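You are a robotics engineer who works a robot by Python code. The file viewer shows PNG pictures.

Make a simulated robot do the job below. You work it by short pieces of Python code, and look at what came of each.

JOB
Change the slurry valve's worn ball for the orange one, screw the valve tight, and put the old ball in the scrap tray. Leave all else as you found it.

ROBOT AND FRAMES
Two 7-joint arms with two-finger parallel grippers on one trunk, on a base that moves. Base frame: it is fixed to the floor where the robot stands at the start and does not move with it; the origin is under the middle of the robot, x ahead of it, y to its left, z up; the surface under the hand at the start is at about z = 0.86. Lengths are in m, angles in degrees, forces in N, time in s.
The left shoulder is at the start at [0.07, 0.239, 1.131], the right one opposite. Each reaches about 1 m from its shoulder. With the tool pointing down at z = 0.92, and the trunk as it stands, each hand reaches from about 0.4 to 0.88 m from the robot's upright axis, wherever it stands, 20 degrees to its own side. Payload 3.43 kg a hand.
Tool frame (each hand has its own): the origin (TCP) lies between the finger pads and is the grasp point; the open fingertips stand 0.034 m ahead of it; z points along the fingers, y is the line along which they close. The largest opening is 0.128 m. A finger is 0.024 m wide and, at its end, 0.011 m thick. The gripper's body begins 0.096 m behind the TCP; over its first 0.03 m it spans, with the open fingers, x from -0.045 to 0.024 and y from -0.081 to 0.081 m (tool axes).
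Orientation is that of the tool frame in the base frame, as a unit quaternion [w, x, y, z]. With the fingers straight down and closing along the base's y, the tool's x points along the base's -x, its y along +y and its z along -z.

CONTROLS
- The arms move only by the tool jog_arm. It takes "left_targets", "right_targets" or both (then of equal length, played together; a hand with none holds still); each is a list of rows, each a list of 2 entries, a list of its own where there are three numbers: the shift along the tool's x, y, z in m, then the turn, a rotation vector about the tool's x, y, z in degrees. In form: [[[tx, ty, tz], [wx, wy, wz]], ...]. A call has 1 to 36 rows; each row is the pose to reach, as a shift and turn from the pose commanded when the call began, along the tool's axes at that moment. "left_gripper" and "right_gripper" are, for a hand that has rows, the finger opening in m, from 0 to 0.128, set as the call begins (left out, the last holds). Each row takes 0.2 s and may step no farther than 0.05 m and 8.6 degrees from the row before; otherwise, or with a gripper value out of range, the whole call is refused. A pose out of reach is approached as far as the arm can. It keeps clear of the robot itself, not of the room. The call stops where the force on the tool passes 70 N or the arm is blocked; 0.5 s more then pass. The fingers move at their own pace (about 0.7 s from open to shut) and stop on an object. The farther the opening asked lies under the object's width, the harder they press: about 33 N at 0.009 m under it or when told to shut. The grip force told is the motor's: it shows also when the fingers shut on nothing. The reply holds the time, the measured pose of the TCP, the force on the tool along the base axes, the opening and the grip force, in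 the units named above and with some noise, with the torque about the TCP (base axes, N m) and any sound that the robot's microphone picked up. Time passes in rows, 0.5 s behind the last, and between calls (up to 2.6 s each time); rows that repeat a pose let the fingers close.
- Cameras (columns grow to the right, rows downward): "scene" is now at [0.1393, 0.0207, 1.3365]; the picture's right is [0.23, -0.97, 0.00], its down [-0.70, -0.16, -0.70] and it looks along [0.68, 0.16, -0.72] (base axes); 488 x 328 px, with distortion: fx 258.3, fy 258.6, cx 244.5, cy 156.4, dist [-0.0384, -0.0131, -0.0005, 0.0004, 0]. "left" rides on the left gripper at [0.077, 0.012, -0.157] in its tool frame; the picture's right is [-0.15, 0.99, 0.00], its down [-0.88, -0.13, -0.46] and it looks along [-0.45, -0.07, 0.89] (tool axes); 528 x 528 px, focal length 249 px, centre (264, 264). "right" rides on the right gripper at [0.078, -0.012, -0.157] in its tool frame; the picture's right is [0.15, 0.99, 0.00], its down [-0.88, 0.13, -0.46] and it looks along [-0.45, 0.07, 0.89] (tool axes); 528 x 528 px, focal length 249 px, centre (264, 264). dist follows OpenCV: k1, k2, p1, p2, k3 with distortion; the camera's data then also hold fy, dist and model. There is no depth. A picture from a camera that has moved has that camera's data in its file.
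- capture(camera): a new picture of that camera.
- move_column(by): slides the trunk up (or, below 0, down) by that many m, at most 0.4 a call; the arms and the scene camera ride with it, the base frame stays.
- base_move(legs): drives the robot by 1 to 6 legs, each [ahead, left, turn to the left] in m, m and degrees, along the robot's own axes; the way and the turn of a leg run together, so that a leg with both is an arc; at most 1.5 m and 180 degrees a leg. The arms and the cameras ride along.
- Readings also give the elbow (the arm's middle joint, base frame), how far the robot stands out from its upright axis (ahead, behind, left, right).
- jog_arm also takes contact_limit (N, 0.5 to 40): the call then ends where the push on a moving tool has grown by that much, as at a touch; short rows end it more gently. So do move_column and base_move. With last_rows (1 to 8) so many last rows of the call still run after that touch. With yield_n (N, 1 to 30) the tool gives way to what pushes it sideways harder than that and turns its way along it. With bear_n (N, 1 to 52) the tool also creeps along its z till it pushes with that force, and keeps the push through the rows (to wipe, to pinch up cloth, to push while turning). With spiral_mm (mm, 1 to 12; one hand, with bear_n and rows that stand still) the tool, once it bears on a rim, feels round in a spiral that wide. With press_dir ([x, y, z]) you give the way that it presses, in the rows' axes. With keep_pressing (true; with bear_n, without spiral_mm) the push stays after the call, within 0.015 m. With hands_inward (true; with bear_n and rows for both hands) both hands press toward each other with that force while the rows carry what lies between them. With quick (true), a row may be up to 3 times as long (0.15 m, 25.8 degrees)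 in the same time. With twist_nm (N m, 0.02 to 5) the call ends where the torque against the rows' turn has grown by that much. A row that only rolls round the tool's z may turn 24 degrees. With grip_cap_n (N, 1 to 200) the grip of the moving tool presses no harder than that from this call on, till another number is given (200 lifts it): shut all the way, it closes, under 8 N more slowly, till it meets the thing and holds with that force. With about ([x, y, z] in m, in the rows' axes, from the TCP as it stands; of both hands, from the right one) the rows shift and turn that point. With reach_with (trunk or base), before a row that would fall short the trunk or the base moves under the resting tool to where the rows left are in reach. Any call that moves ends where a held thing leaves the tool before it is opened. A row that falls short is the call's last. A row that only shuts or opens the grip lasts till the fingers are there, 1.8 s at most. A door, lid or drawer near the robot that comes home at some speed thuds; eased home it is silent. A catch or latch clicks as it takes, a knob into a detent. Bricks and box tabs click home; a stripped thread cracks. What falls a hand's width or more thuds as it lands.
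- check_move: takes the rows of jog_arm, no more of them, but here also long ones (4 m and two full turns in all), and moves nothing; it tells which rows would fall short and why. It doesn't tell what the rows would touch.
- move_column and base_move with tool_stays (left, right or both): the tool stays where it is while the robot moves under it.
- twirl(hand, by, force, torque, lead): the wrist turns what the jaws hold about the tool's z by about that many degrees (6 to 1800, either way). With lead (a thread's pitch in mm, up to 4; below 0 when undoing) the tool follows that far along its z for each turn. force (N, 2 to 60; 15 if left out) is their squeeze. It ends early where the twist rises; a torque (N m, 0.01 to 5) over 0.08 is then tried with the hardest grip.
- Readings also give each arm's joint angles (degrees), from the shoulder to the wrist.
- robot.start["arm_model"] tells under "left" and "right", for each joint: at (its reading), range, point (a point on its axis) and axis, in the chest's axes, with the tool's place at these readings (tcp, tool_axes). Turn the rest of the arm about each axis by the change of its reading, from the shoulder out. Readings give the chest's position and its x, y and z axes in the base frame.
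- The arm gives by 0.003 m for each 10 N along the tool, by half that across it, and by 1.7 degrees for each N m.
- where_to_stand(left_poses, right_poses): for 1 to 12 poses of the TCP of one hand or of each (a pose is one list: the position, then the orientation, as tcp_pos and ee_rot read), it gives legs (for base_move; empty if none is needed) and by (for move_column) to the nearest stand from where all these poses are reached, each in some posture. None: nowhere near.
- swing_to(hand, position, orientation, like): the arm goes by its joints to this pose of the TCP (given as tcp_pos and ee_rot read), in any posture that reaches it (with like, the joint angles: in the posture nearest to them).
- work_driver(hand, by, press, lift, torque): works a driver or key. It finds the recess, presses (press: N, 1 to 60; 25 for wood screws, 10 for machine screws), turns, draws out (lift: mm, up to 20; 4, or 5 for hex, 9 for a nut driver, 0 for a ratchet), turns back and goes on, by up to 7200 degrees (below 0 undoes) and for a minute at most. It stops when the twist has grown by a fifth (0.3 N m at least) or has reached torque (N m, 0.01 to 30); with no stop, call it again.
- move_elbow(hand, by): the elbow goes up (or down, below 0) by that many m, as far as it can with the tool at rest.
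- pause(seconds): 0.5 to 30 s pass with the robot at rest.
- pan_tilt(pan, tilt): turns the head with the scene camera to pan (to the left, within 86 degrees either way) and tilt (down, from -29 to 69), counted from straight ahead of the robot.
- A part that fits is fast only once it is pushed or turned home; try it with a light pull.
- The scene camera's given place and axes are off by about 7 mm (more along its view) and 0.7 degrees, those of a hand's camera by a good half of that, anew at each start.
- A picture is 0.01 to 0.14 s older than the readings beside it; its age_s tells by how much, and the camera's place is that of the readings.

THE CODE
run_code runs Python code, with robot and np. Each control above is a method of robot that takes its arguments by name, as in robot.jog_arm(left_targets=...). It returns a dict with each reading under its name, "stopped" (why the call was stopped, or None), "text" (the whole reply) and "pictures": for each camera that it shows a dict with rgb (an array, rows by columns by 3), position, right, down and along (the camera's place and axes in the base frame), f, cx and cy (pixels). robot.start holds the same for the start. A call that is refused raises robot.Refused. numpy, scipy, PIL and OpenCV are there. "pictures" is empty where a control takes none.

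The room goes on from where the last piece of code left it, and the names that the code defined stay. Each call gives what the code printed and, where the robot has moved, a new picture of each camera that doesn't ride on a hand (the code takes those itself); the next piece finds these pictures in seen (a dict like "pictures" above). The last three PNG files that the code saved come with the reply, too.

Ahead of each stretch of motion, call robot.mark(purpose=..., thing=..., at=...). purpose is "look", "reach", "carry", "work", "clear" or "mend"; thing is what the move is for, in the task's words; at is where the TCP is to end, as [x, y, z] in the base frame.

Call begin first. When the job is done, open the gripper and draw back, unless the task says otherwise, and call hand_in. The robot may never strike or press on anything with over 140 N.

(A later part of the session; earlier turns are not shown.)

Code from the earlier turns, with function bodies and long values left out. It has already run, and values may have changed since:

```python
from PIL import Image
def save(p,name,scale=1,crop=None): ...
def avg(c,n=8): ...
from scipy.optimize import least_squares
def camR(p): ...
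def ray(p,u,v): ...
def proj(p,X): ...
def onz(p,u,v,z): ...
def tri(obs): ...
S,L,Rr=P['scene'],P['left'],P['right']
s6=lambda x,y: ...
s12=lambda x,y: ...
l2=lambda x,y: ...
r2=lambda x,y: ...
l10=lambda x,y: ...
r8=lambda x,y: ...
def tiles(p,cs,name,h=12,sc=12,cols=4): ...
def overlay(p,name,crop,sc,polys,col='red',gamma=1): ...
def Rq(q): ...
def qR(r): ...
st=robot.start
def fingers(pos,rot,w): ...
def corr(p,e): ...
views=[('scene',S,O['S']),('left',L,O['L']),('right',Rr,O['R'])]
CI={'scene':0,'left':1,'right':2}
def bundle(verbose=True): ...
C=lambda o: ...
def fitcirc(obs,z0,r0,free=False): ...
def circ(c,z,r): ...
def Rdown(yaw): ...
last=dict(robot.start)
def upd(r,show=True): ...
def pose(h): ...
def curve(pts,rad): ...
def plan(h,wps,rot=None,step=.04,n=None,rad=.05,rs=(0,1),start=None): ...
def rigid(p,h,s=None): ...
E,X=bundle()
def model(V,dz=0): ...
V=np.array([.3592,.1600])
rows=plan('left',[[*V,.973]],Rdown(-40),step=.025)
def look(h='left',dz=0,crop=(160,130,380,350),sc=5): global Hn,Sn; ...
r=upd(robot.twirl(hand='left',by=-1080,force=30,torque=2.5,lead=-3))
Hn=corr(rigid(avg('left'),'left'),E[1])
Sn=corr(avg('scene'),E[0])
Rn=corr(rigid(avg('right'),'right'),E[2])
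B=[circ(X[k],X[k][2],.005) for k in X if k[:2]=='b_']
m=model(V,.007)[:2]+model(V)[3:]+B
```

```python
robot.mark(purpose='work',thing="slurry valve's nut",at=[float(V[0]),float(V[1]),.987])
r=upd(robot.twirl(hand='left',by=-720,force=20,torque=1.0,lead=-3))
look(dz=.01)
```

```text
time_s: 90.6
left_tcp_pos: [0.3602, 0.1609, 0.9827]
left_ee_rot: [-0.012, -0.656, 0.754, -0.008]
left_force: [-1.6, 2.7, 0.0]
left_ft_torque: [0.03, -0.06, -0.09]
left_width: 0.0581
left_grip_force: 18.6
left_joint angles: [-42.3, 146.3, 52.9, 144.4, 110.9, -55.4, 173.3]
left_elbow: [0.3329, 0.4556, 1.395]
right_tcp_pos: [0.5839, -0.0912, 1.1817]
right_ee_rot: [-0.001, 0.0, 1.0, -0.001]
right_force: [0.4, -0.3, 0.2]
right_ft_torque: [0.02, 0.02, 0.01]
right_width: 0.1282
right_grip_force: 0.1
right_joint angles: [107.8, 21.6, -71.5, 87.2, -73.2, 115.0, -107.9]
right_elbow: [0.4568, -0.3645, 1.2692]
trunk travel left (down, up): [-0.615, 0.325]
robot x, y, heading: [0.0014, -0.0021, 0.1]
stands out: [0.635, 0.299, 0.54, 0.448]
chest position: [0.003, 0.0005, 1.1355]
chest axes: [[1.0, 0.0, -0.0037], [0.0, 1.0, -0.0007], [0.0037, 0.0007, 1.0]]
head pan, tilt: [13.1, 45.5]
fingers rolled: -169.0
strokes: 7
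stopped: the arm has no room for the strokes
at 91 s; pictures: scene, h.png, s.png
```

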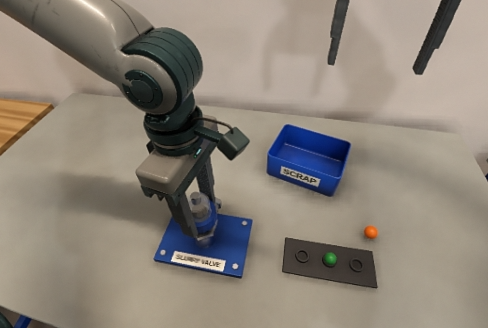

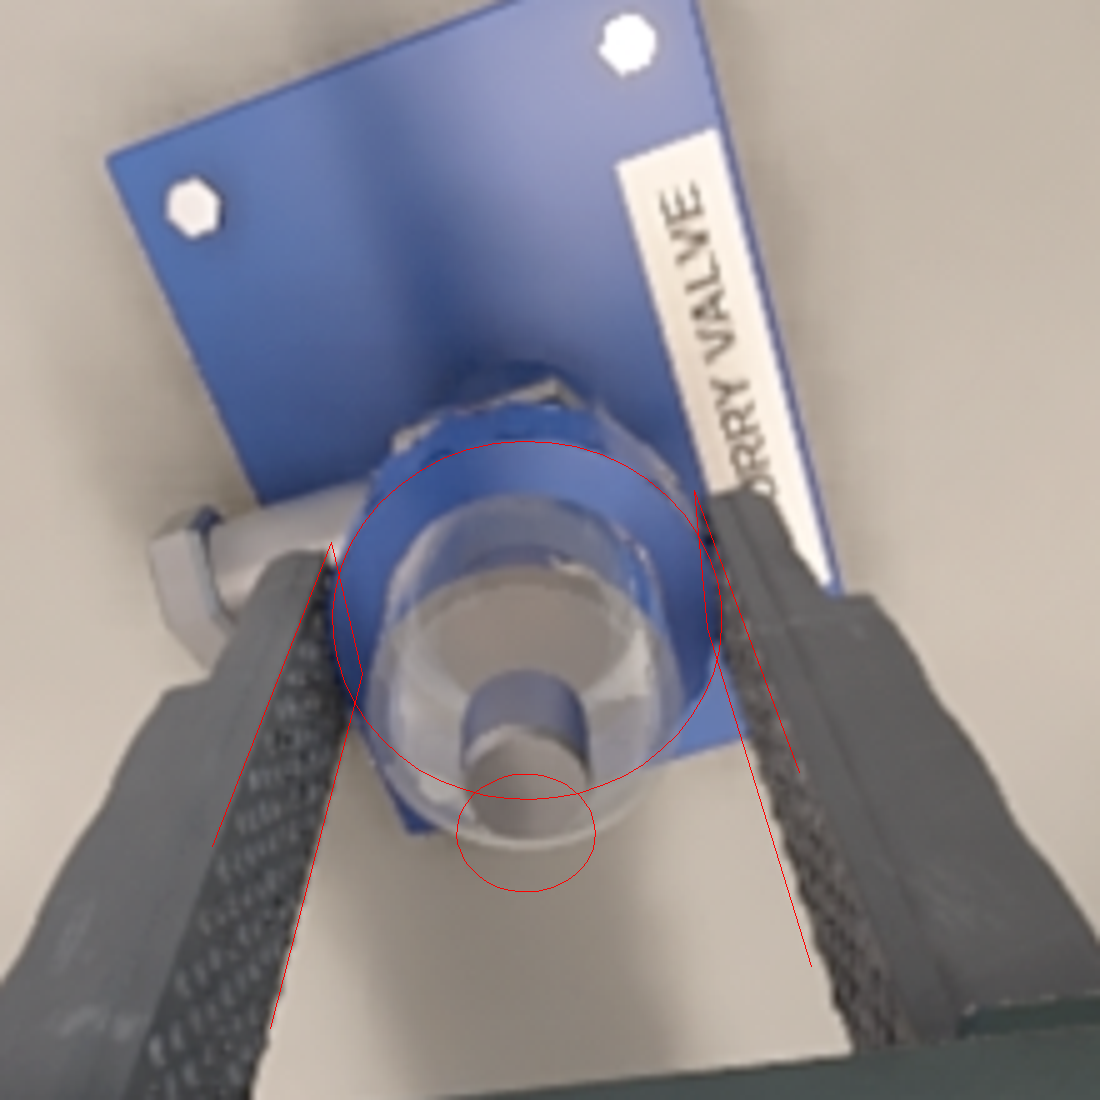

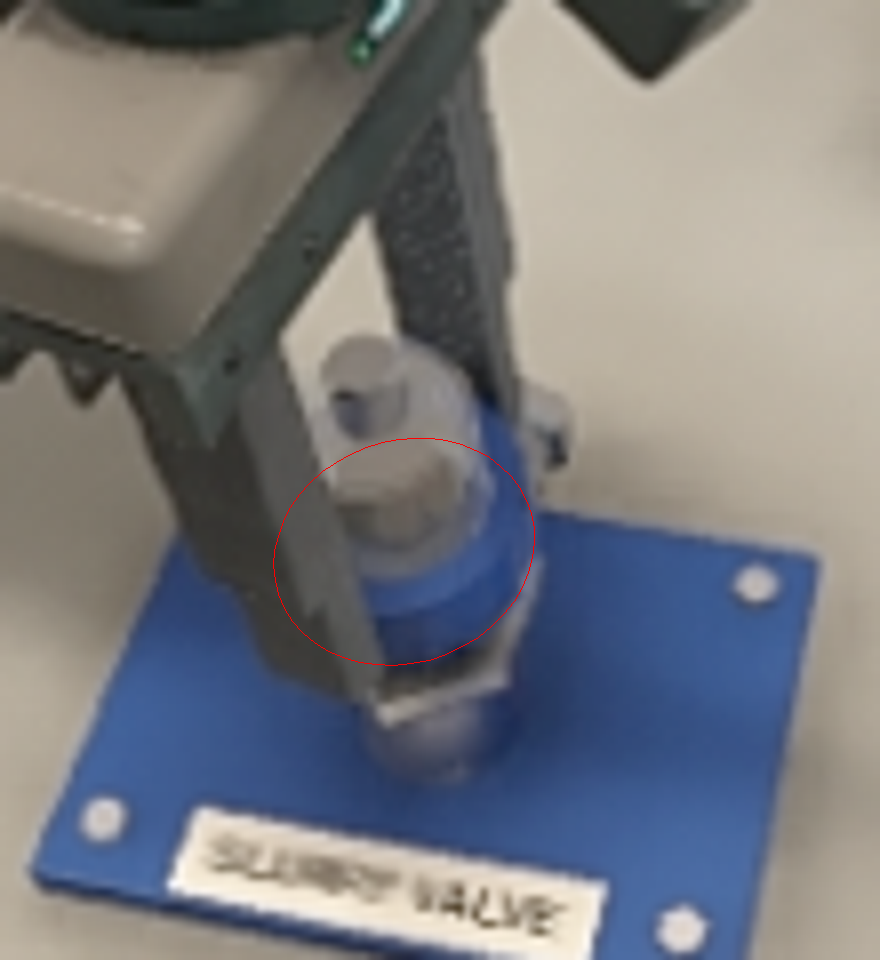

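```python
def yaw_of(rot):
    x=rot.apply([-1,0,0]);return np.degrees(np.arctan2(x[1],x[0]))
def tilt_of(rot): return np.degrees(rot.apply([0,0,1])[:2]).round(2)
def rel(h,p,rot):
    p0,r0=pose(h);return [r0.inv().apply(np.array(p)-p0).tolist(),(r0.inv()*rot).as_rotvec(degrees=True).tolist()]
Z=[[0,0,0],[0,0,0]]
y0=yaw_of(pose('left')[1]);print(y0,tilt_of(pose('left')[1]))
p=[*V,.9822]
rows=[Z,rel('left',p,Rdown(y0-6))]+[rel('left',p,Rdown(y)) for y in np.linspace(y0-6,-200,13)[1:]]
print(robot.check_move(left_targets=rows)['text'])
robot.mark(purpose='work',thing="slurry valve's nut",at=[float(a) for a in p])
r=upd(robot.jog_arm(left_targets=rows,left_gripper=.072))
print(yaw_of(pose('left')[1]),tilt_of(pose('left')[1]))
look(dz=.009)
```

```text
82.05128993055423 [-0.44 -1.59]
left hand would fall short: row 10, 11, 12, 13, 14 (row 10: joint 2, 4, 7 at its end (1 is at the shoulder); short by 0.002 m and 170.0 degrees; another posture of the arm reaches the last pose; with reach_with the robot looks for a place from which the rows are in reach)
time_s: 94.4
left_tcp_pos: [0.3592, 0.1595, 0.9827]
left_ee_rot: [-0.002, 0.985, -0.175, 0.0]
left_force: [0.6, -0.4, 0.0]
left_ft_torque: [-0.04, -0.01, 0.0]
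left_width: 0.072
left_grip_force: 0.1
left_joint angles: [-60.9, 140.8, 75.4, 144.4, 106.9, -75.1, -100.1]
left_elbow: [0.3817, 0.4857, 1.2992]
right_tcp_pos: [0.5839, -0.0916, 1.1816]
right_ee_rot: [-0.001, 0.0, 1.0, -0.001]
right_force: [-0.8, -0.1, -0.2]
right_ft_torque: [0.01, 0.02, 0.0]
right_width: 0.1282
right_grip_force: 0.1
right_joint angles: [107.7, 21.6, -71.5, 87.4, -73.2, 114.9, -107.8]
right_elbow: [0.4568, -0.3645, 1.2692]
left joints allow a turn about the tool's z of: [70.0, -280.0]
trunk travel left (down, up): [-0.615, 0.325]
robot x, y, heading: [0.0013, -0.0021, 0.1]
stands out: [0.635, 0.299, 0.563, 0.449]
chest position: [0.0041, -0.0005, 1.1353]
chest axes: [[1.0, 0.0, -0.004], [0.0, 1.0, -0.0004], [0.004, 0.0004, 1.0]]
head pan, tilt: [13.1, 45.5]
159.85141341623105 [0.04 0.23]
at 94 s; pictures: scene, h.png, s.png
```

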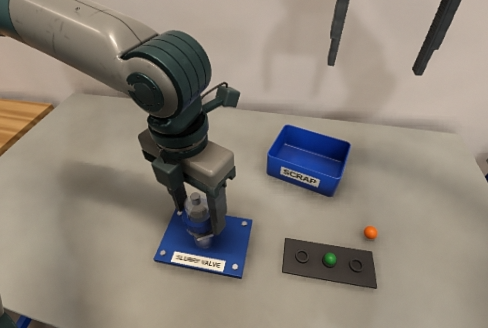

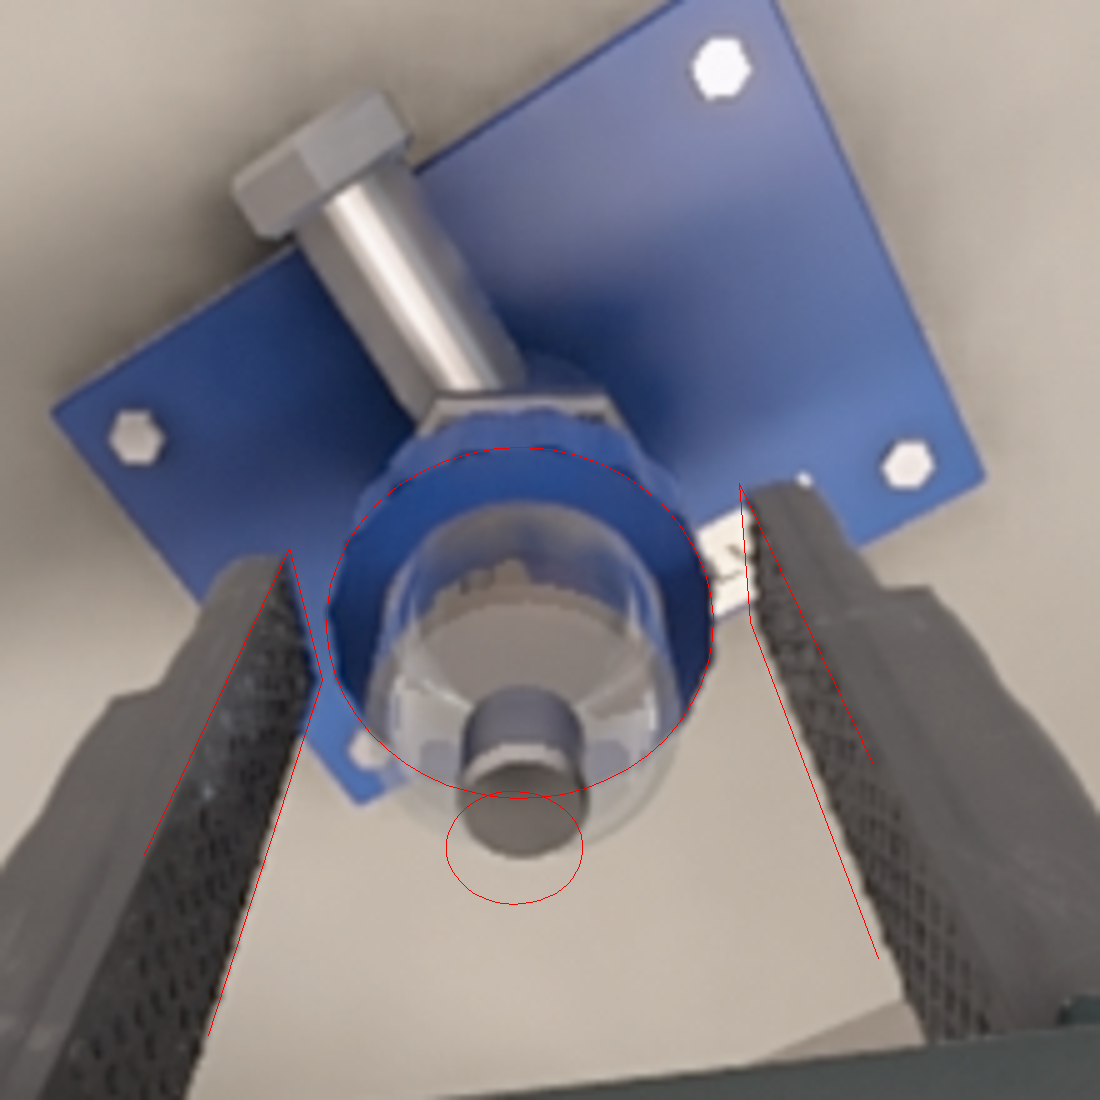

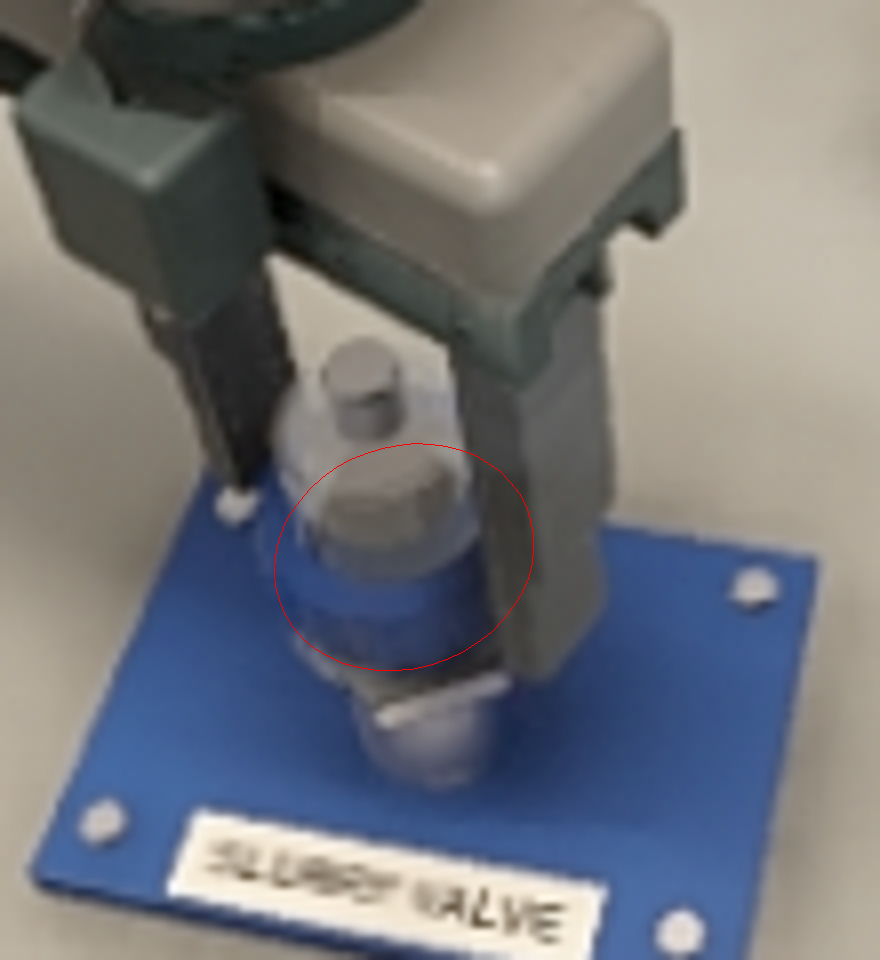

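```python
def stroke(deg,dz,n=None):
    n=n or int(np.ceil(abs(deg)/20))
    return [[[0,0,dz*t],[0,0,deg*t]] for t in np.arange(1,n+1)/n]
rows=[Z]+stroke(-240,-.0022)
rows+=[[[0,0,-.0045],[0,0,-240]]]*2
r=upd(robot.jog_arm(left_targets=rows,left_gripper=0,grip_cap_n=20))
print(yaw_of(pose('left')[1]),tilt_of(pose('left')[1]))
look(dz=.012)
```

```text
time_s: 98.2
left_tcp_pos: [0.36, 0.1599, 0.9879]
left_ee_rot: [-0.003, -0.345, 0.939, 0.0]
left_force: [0.5, 0.5, -1.2]
left_ft_torque: [0.0, -0.01, 0.01]
left_width: 0.058
left_grip_force: 19.4
left_joint angles: [-46.8, 144.7, 59.7, 144.1, 110.1, -62.1, 134.7]
left_elbow: [0.3484, 0.4624, 1.3725]
right_tcp_pos: [0.584, -0.0916, 1.1817]
right_ee_rot: [-0.001, 0.0, 1.0, -0.001]
right_force: [0.5, -0.4, 0.0]
right_ft_torque: [0.02, 0.02, 0.04]
right_width: 0.1282
right_grip_force: 0.0
right_joint angles: [107.8, 21.6, -71.5, 87.3, -73.2, 114.9, -107.8]
right_elbow: [0.4568, -0.3645, 1.2692]
left joints allow a turn about the tool's z of: [310.0, -40.0]
trunk travel left (down, up): [-0.615, 0.325]
robot x, y, heading: [0.0013, -0.0021, 0.1]
stands out: [0.635, 0.299, 0.546, 0.449]
chest position: [0.0047, 0.0007, 1.1341]
chest axes: [[1.0, 0.0, -0.0039], [0.0, 1.0, -0.0004], [0.0039, 0.0004, 1.0]]
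head pan, tilt: [13.1, 45.5]
40.348223504053095 [-0.32 -0.12]
at 98 s; pictures: scene, h.png, s.png
```

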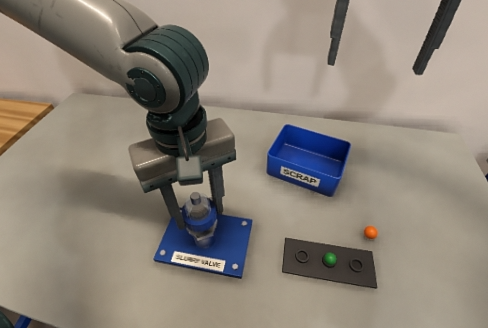

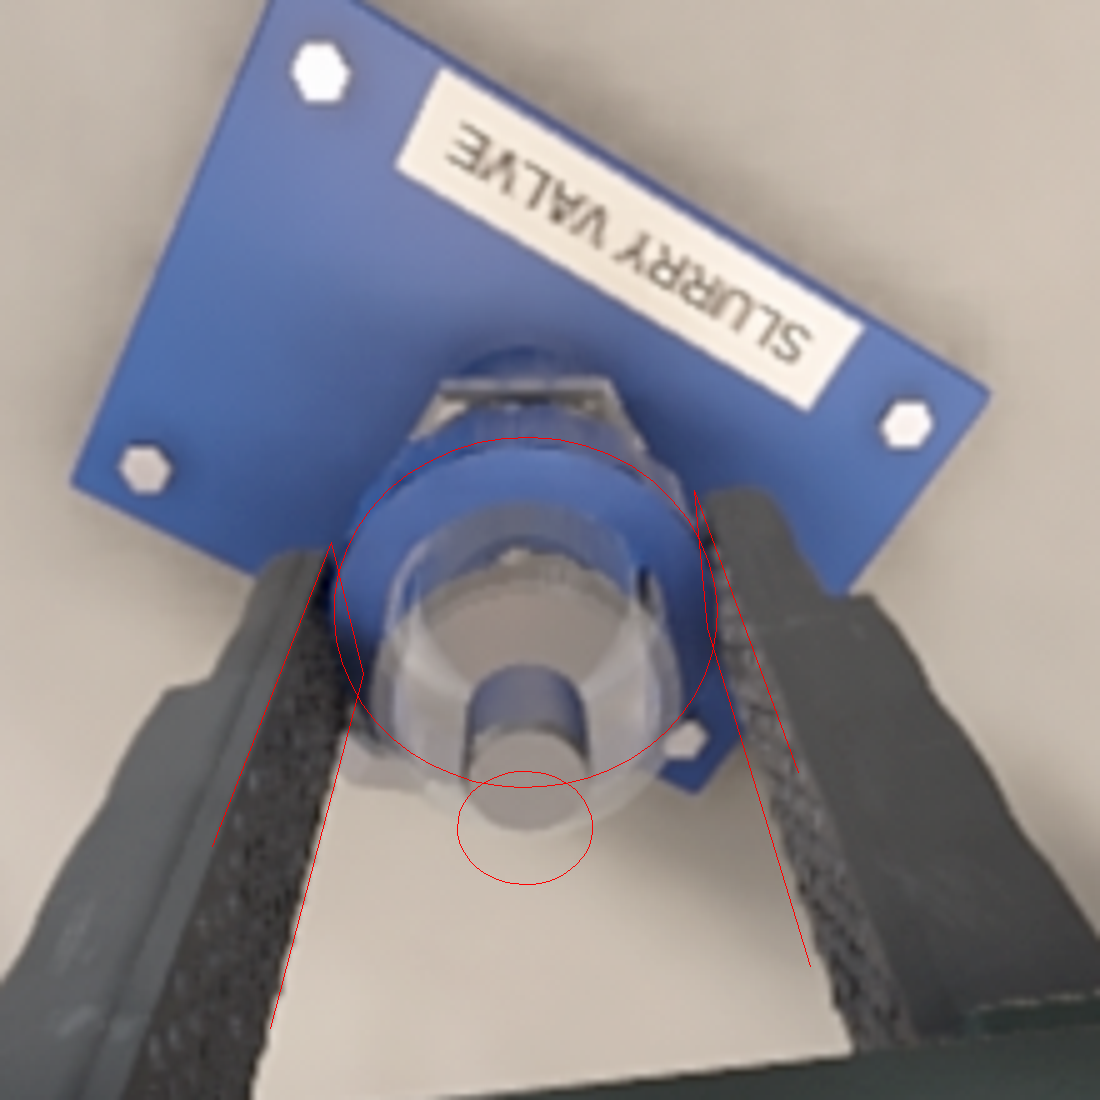

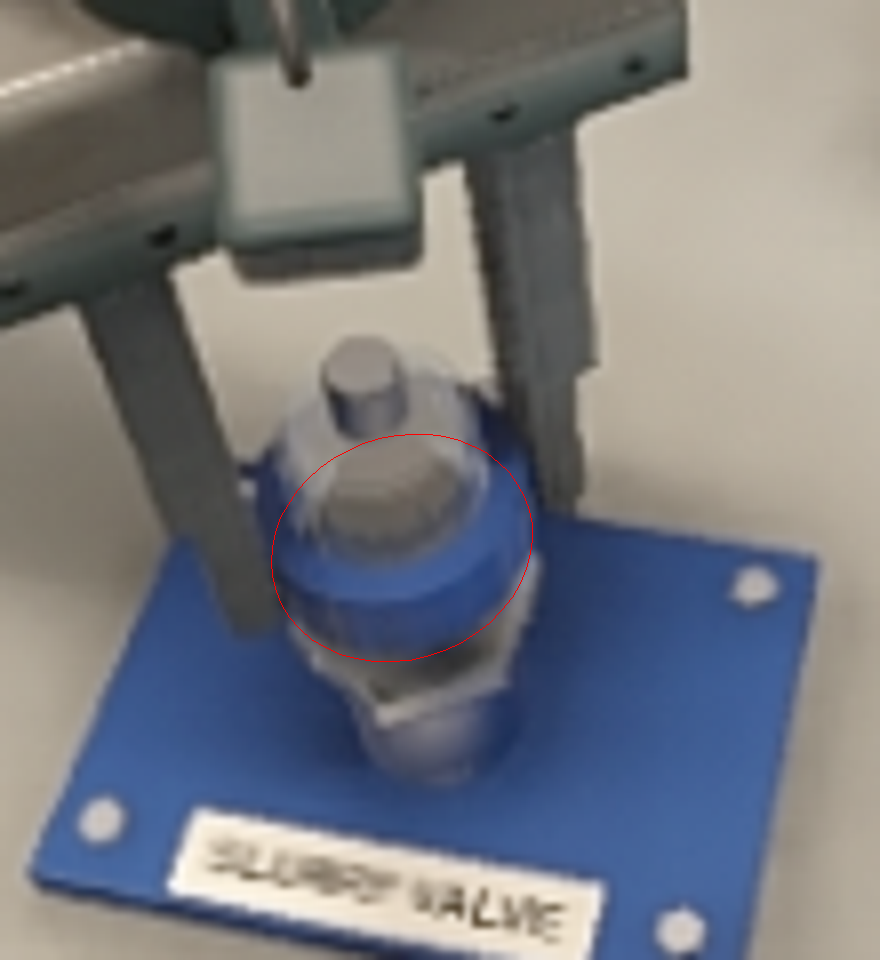

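```python
st_free=dict(last);H_free=Hn
NUT=np.array([.42,.335])
robot.mark(purpose='carry',thing="slurry valve's nut",at=[float(NUT[0]),float(NUT[1]),.90])
rows=plan('left',[[.3595,.160,1.068]],Rdown(40),step=.02)
print(robot.check_move(left_targets=rows)['text'])
r=upd(robot.jog_arm(left_targets=rows,contact_limit=7))
print(yaw_of(pose('left')[1]),tilt_of(pose('left')[1]))
look(dz=.094)
```

```text
every row is in reach
time_s: 99.7
left_tcp_pos: [0.3585, 0.1596, 1.013]
left_ee_rot: [0.002, -0.343, 0.939, 0.0]
left_force: [0.0, 0.9, -0.1]
left_ft_torque: [0.02, 0.01, -0.01]
left_width: 0.0403
left_grip_force: 1.0
left_joint angles: [-44.4, 143.8, 62.1, 143.1, 114.7, -64.4, 132.4]
left_elbow: [0.3363, 0.4679, 1.3813]
right_tcp_pos: [0.5839, -0.0917, 1.1817]
right_ee_rot: [-0.001, 0.0, 1.0, -0.001]
right_force: [0.9, 0.5, -0.2]
right_ft_torque: [-0.01, 0.01, 0.03]
right_width: 0.1282
right_grip_force: 0.1
right_joint angles: [107.8, 21.6, -71.5, 87.2, -73.2, 115.0, -107.9]
right_elbow: [0.4568, -0.3645, 1.2692]
left joints allow a turn about the tool's z of: [310.0, -40.0]
trunk travel left (down, up): [-0.615, 0.325]
robot x, y, heading: [0.0013, -0.0021, 0.1]
stands out: [0.635, 0.299, 0.551, 0.449]
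chest position: [0.0045, 0.0007, 1.1338]
chest axes: [[1.0, 0.0, -0.0038], [0.0, 1.0, -0.0003], [0.0038, 0.0003, 1.0]]
head pan, tilt: [13.1, 45.5]
stopped in row 3 (left hand): the held thing left the tool; the commanded pose is now the measured one
40.1328470687718 [0.22 0.08]
at 100 s; pictures: scene, h.png, s.png
```

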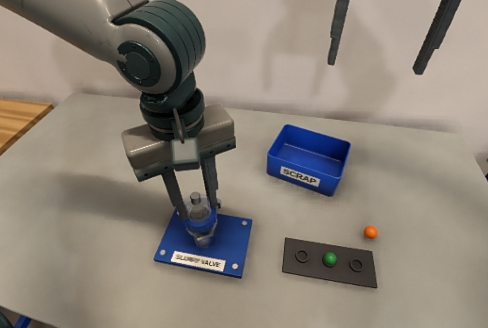

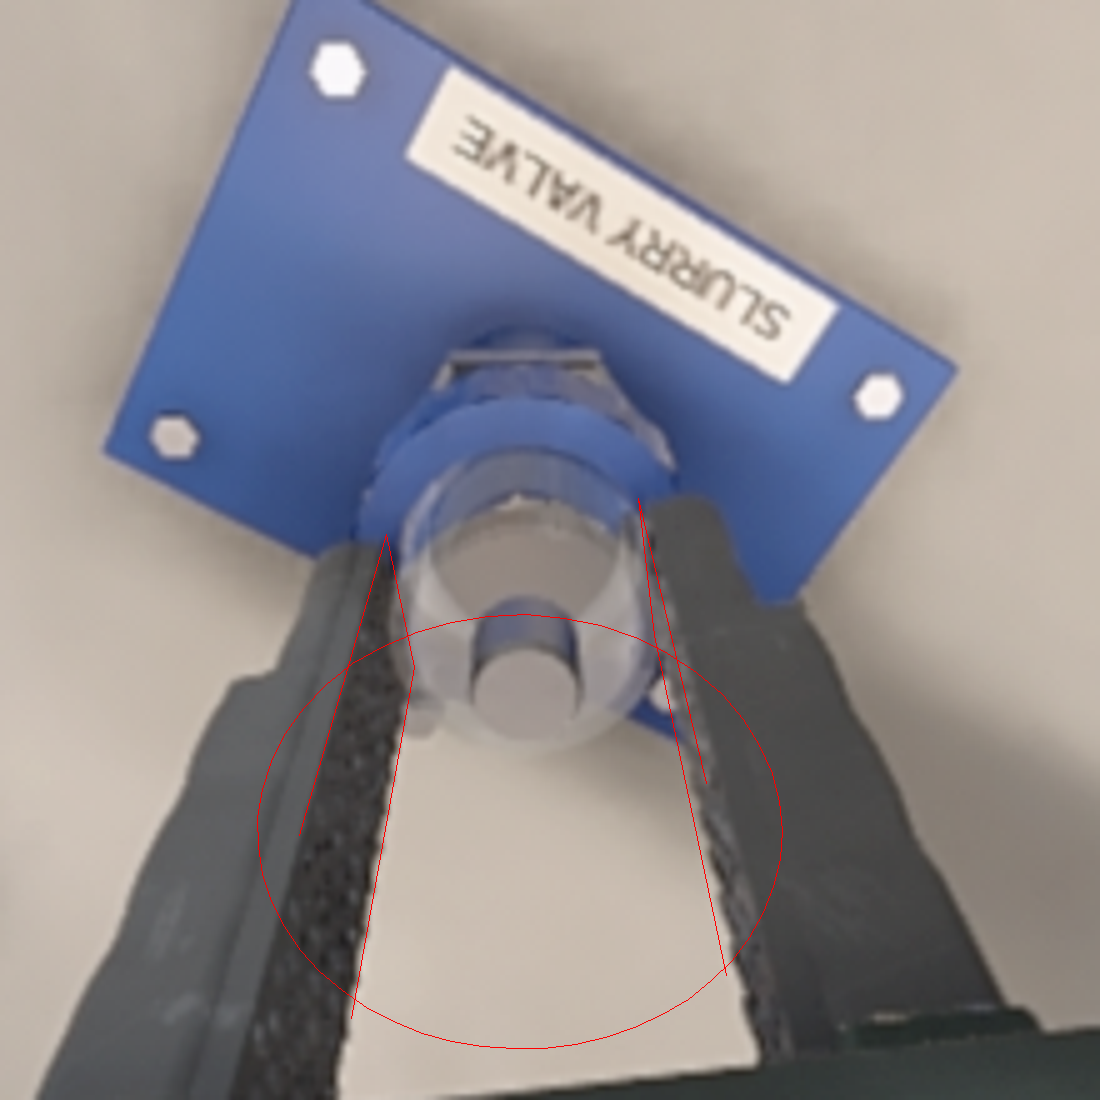

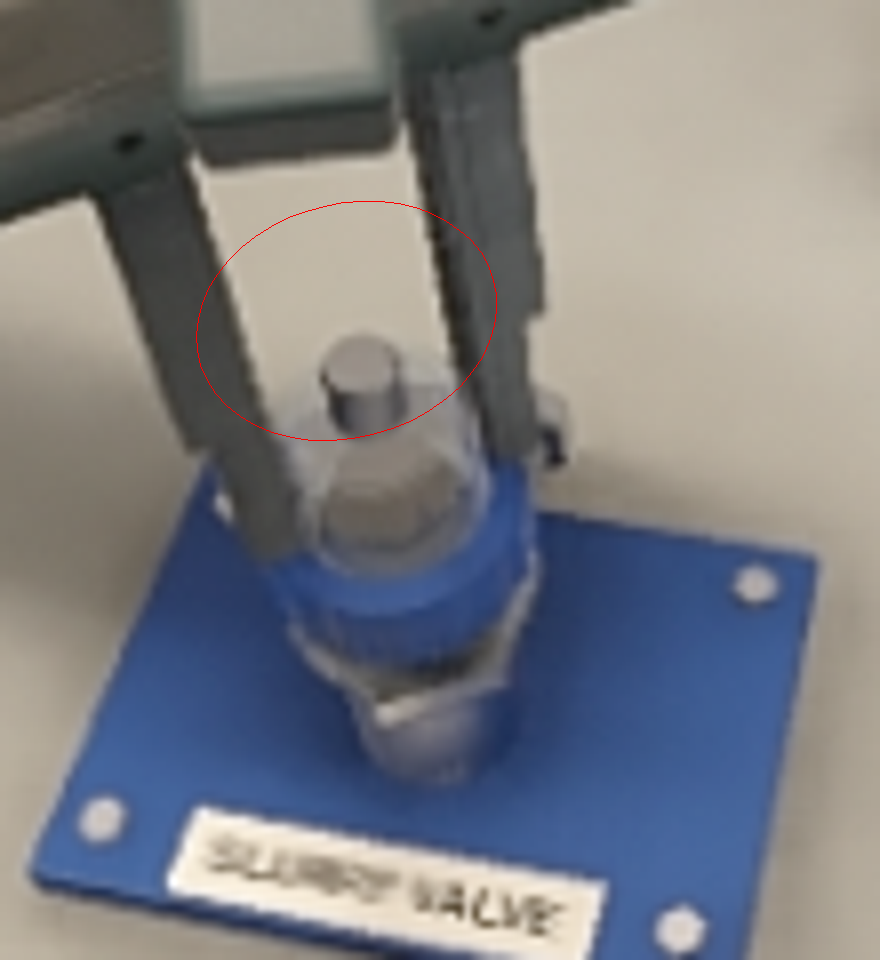

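```python
Hn=corr(rigid(avg('left'),'left'),E[1]);Sn=corr(avg('scene'),E[0]);Rn=corr(rigid(avg('right'),'right'),E[2])
print(tri([(Hn,160+526/5,130+692/5),(Sn,150+361/8,150+365/8)]))
m=model(V,.009)[:2]+model(V)[4:]+B
overlay(Sn,'s.png',(160,180,250,270),11,m,gamma=.8);overlay(Rn,'r.png',(393,0,528,125),8,m,gamma=.8)
a=np.hstack([H_free['rgb'][185:305,205:325],Hn['rgb'][185:305,205:325]])
Image.fromarray(((a/255.)**.7*255).astype(np.uint8)).resize((1680,840),Image.BICUBIC).save('l.png')
```

```text
(array([0.3615583 , 0.16162242, 1.00897025]), [array([-0.6, -0. ]), array([-0.3,  0.1])])
at 100 s; pictures: s.png, r.png, l.png
```

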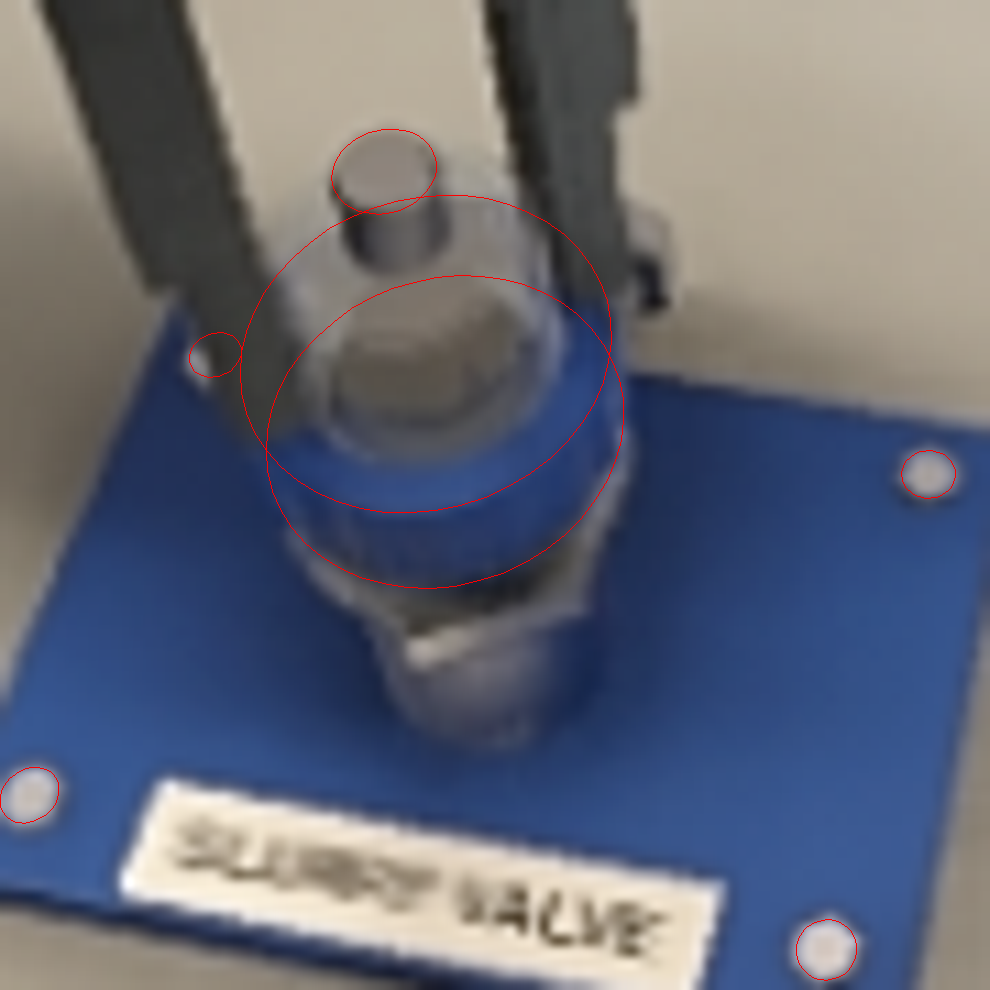

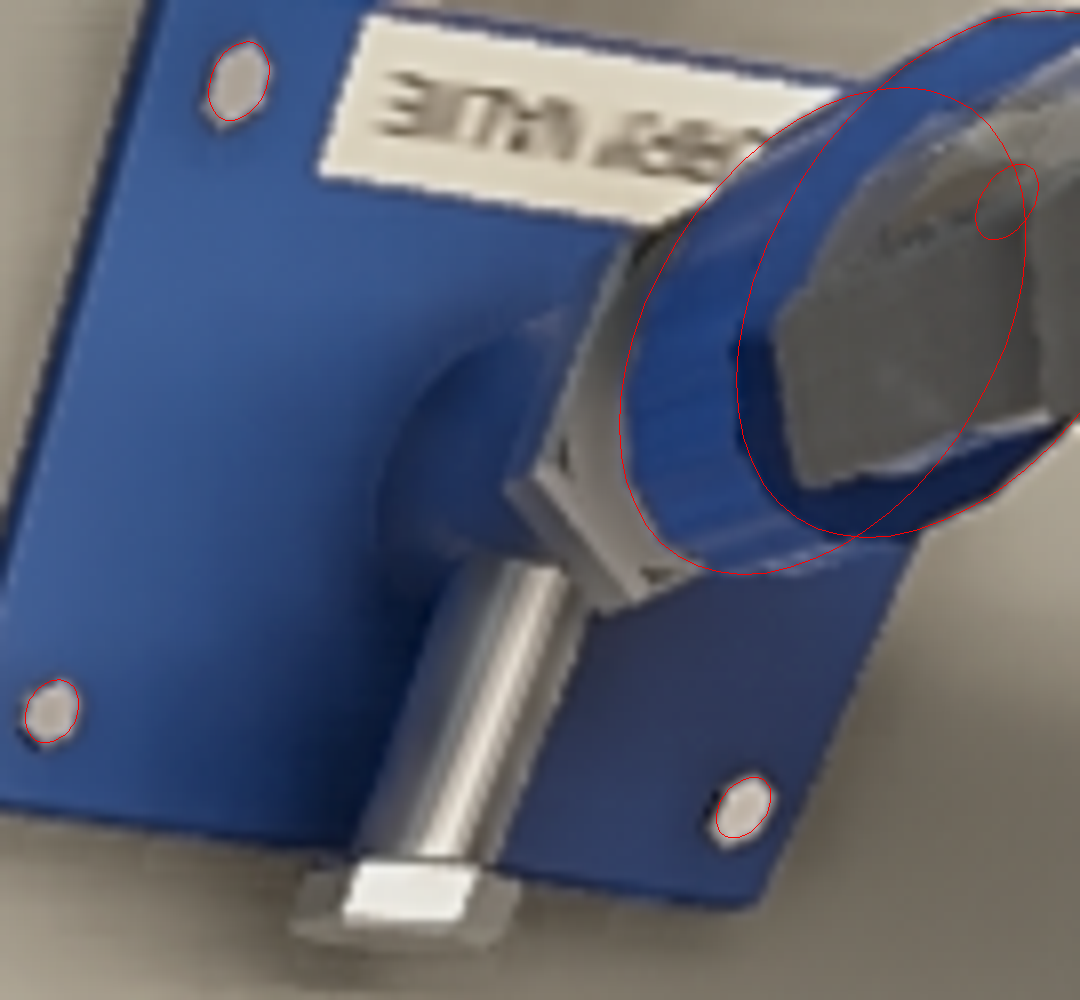

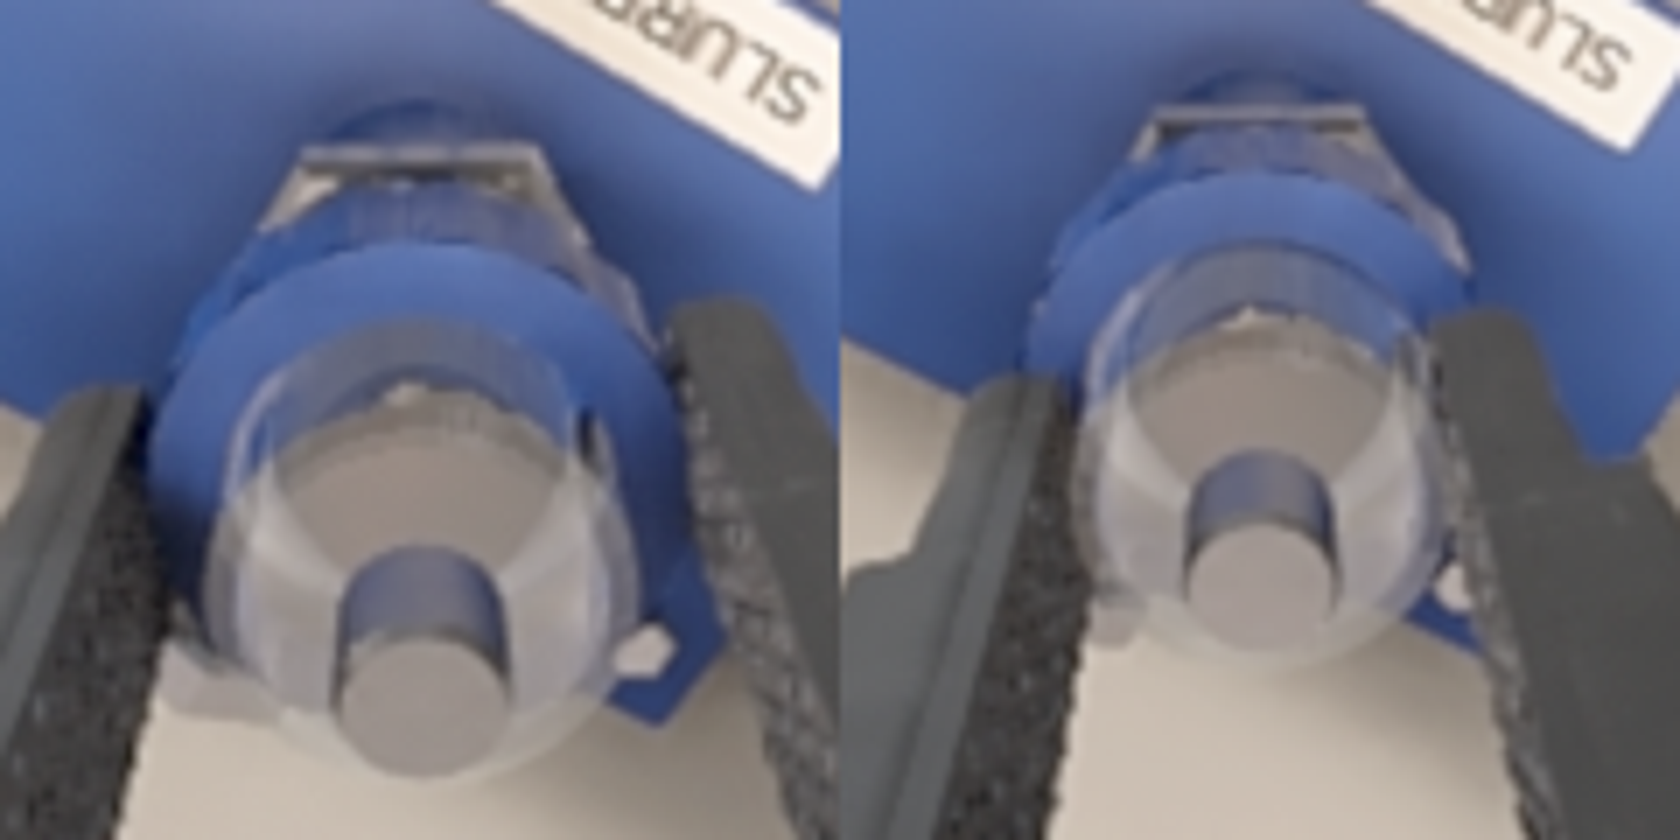

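```python
def refit(p,obs):
    f=lambda e:np.r_[(proj(corr(p,e),[X[k] for k in obs])-list(obs.values())).ravel()/.3,e[:3]/.001,e[3:]/.004]
    s=least_squares(f,np.zeros(6),x_scale=.001);print((s.x[:3]*1000).round(1),np.degrees(s.x[3:]).round(2),s.fun.round(1));return corr(p,s.x)
h5=lambda u,v:(160+u/5,130+v/5)
Hf=refit(H_free,{'b_nr':h5(321,71),'b_fr':h5(145,469),'b_nl':h5(905,425),'stud':h5(527,780)})
Hq=refit(Hn,{'b_nr':h5(338,69),'b_fr':h5(175,437),'b_nl':h5(878,397),'stud':h5(527,693)})
overlay(Hf,'a.png',(210,195,320,305),10,[circ(V,.967,.0285),circ(V,.972,.0285),circ(V,.949,.0285),circ(V,.944,.0285)],gamma=.6)
overlay(Hq,'b.png',(210,185,320,295),10,[circ(V,.967,.0285),circ(V,.972,.0285),circ(V,.949,.0285),circ(V,.944,.0285)],gamma=.6)
```

```text
[-0.8 -1.1 -0.2] [-0.12  0.25  0.13] [-0.6  1.2 -0.5 -0.8  1.7  0.4 -0.5 -0.7 -0.8 -1.1 -0.2 -0.5  1.1  0.6]
[-1.3 -0.9  0.2] [-0.08  0.26  0.01] [ 0.   1.3 -0.4 -0.3  1.4 -0.4 -0.9 -0.6 -1.3 -0.9  0.2 -0.4  1.1  0.1]
at 100 s; pictures: a.png, b.png
```

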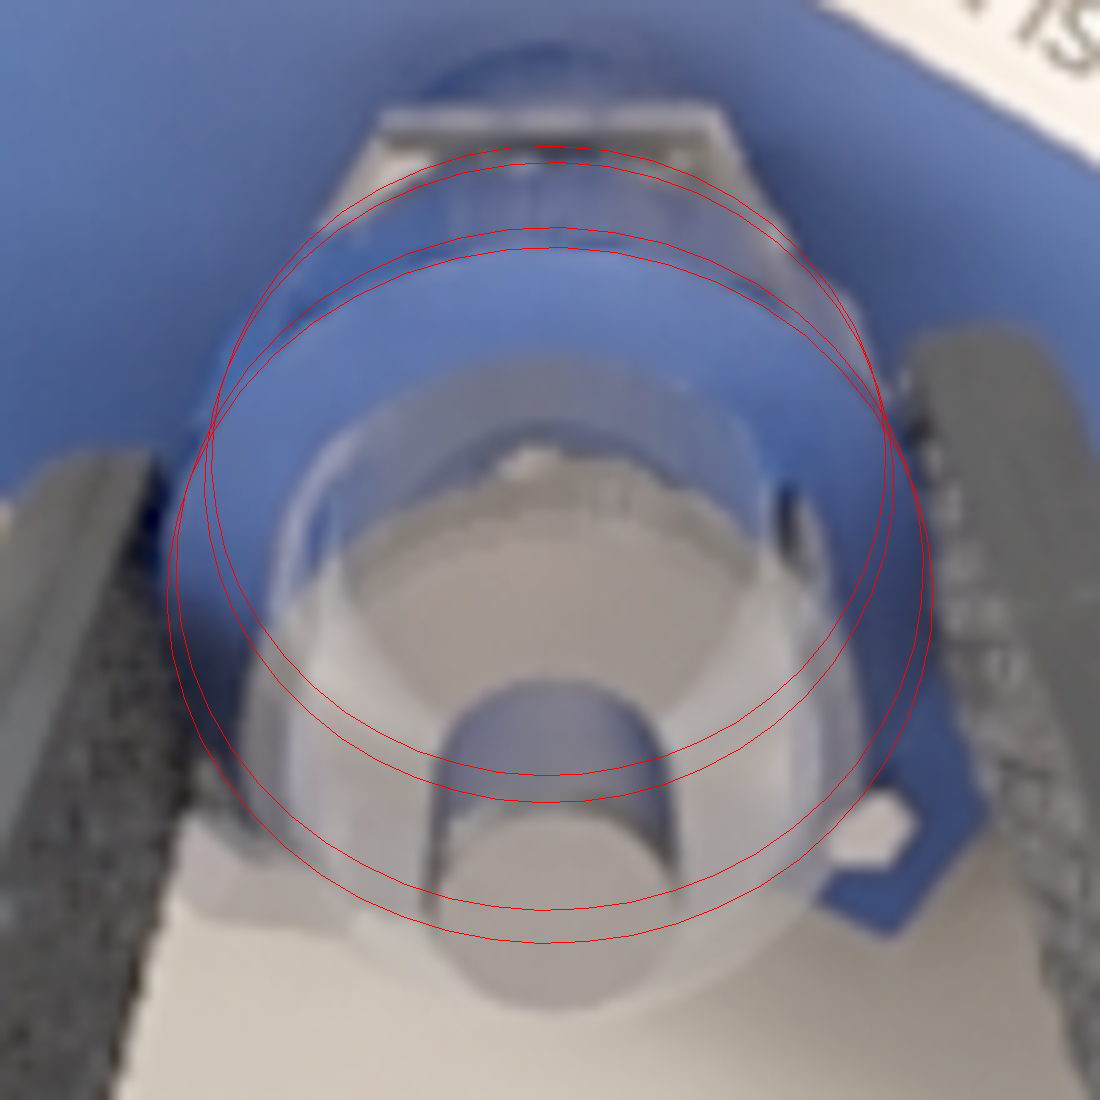

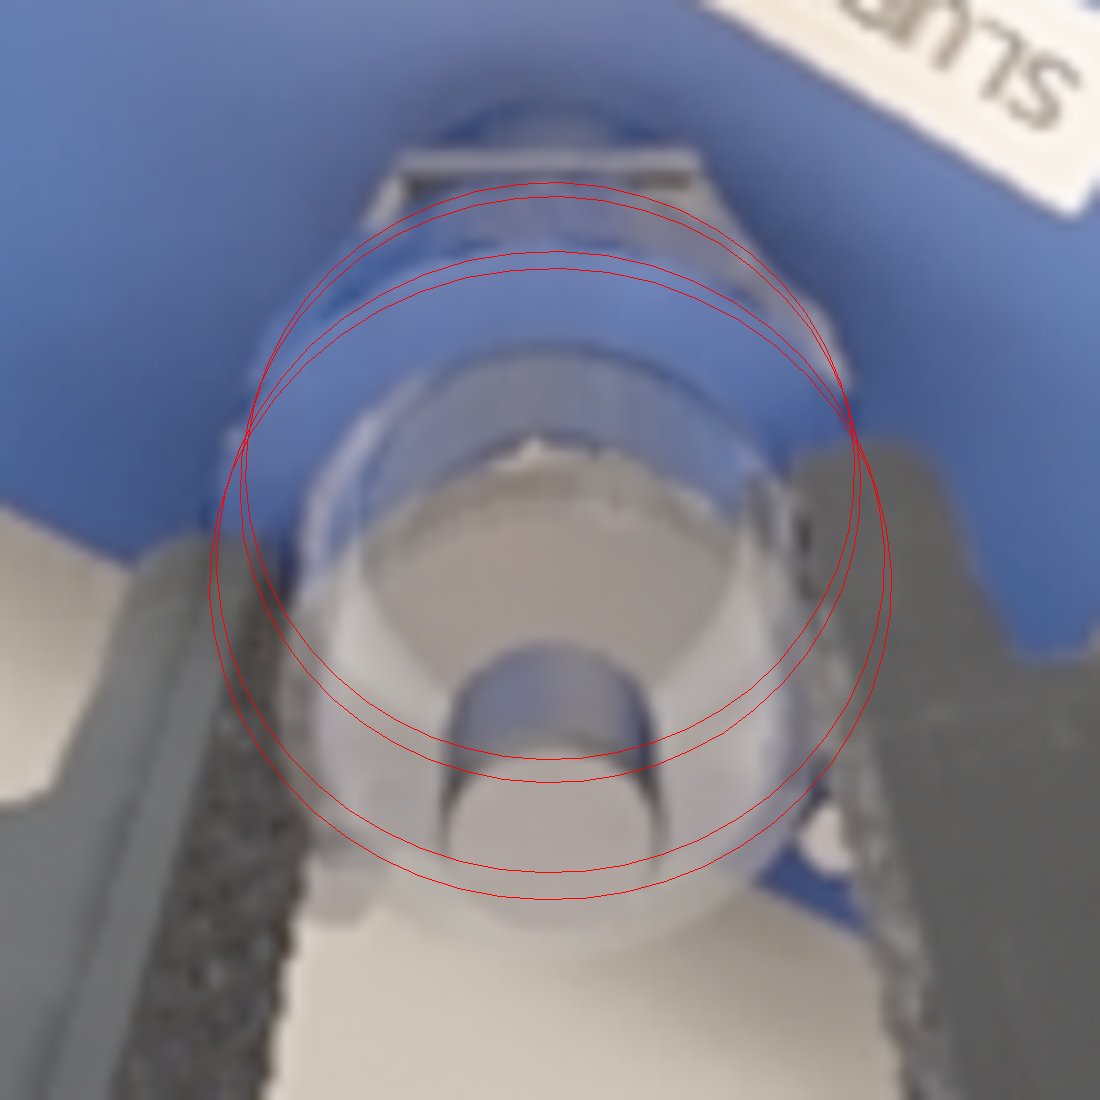

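```python
def vw(pos,q,o): views.append(('left',rigid(L,'left',{'left_tcp_pos':pos,'left_ee_rot':q}),{k:h5(*v) for k,v in o.items()}))
vw([0.3594,0.1607,0.9746],[-0.002,0.345,0.939,-0.002],{'b_nr':(157,578),'b_fl':(918,335),'b_nl':(570,15),'stud':(514,845)})
vw([0.3601,0.1603,0.9824],[-0.006,-0.028,1,-0.01],{'b_nr':(160,287),'b_nl':(856,190),'stud':(513,803)})
vw([0.3592,0.1595,0.9827],[-0.002,0.985,-0.175,0],{'b_fr':(721,68),'b_fl':(137,437),'b_nr':(908,464),'stud':(522,803)})
vw([0.36,0.1599,0.9879],[-0.003,-0.345,0.939,0],{'b_nr':(321,71),'b_fr':(145,469),'b_nl':(905,425),'stud':(527,779)})
vw([0.3585,0.1596,1.013],[0.002,-0.343,0.939,0],{'b_nr':(338,69),'b_fr':(175,437),'b_nl':(878,397),'stud':(527,693)})
E,X=bundle()
```

```text
scene 0.49
left 0.59
right 0.46
left 0.85
left 1.13
left 0.98
left 1.04
left 0.53
left 0.92
f left [ 0.1 -0.5]
f left [ 0.1 -0.1]
f left [-0.5  0.1]
f left [-1.  -0.2]
f right [ 0.2 -0. ]
f right [-0.1  0.1]
f right [-0.1 -0.4]
f right [-0.4 -0.3]
f scene [-0. -0.]
f scene [-0.1 -0.1]
f scene [-0.   0.2]
f scene [-0.1  0.1]
f scene [ 0.2 -0.1]
f scene [ 0.2 -0.5]
f left [0.  0.1]
f left [-0.4  0.2]
f left [0.5 0.3]
f scene [-0.3 -0.3]
f scene [-0.2 -0.5]
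cost 56.076718166045545 E [[-6.2 -5.7 -2.8]
 [-1.  -4.   2.8]
 [-5.3 -4.5 -0.3]] [[ 0.41 -0.17  0.33]
 [ 0.31 -0.05  0.09]
 [ 0.06  0.34 -0.19]] [-0.00098096  0.00112383 -0.00049896]
b_fl [0.4016 0.2322 0.8739]
b_fr [0.4074 0.0913 0.8743]
b_nl [0.3113 0.2287 0.8741]
b_nr [0.3168 0.0876 0.8741]
green [ 0.3685 -0.0808  0.8763]
m_fl [0.4002 0.0053 0.8626]
m_fr [ 0.4065 -0.1642  0.8625]
m_nl [0.3311 0.0029 0.8625]
orange [ 0.4432 -0.1623  0.8713]
p_fl [0.4156 0.2475 0.8698]
p_fr [0.423  0.077  0.8672]
stud [0.3593 0.1601 1.0134]
at 100 s; pictures: none, as the robot has not moved
```

```python
V=np.array([.3593,.1600])
robot.mark(purpose='mend',thing="slurry valve's nut",at=[float(V[0]),float(V[1]),.977])
rows=[Z]+plan('left',[[.3595,.1602,.977]],Rdown(40),step=.015)
r=upd(robot.jog_arm(left_targets=rows,left_gripper=.072),False)
def brief(h='left'):
    print(last['time_s'],last.get('stopped'),last[h+'_tcp_pos'],'yaw',round(yaw_of(pose(h)[1]),1),'tilt',tilt_of(pose(h)[1]),'F',last[h+'_force'],'T',last[h+'_ft_torque'],'w',last[h+'_width'],last[h+'_grip_force'],last[h+'_joint angles'])
    print([l for l in last['text'].split('\n') if l.split(':')[0] not in st])
brief()
if not r['stopped'] and abs(last['left_force'][2])<3:
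    r=upd(robot.jog_arm(left_targets=[Z],left_gripper=0,grip_cap_n=200),False);brief()
look(dz=.009)
```

```text
101.5 None [0.3612, 0.161, 0.9775] yaw 40.2 tilt [0.11 0.04] F [0.1, 0.5, 0.5] T [0.01, 0.01, 0.01] w 0.0726 0.1 [-48.3, 145.0, 59.1, 144.5, 107.5, -61.6, 136.1]
["left joints allow a turn about the tool's z of: [310.0, -30.0]"]
102.5 None [0.36, 0.1614, 0.9762] yaw 40.3 tilt [-0.08  0.22] F [-1.2, 2.4, -0.7] T [0.03, -0.03, 0.0] w 0.0573 33.5 [-48.4, 145.1, 59.0, 144.5, 107.6, -61.7, 136.0]
['left_mean force: [-0.89, 1.6, 0.06]', 'right_mean force: [-0.04, -0.06, 0.08]', "left joints allow a turn about the tool's z of: [310.0, -30.0]"]
at 102 s; pictures: scene, h.png, s.png
```

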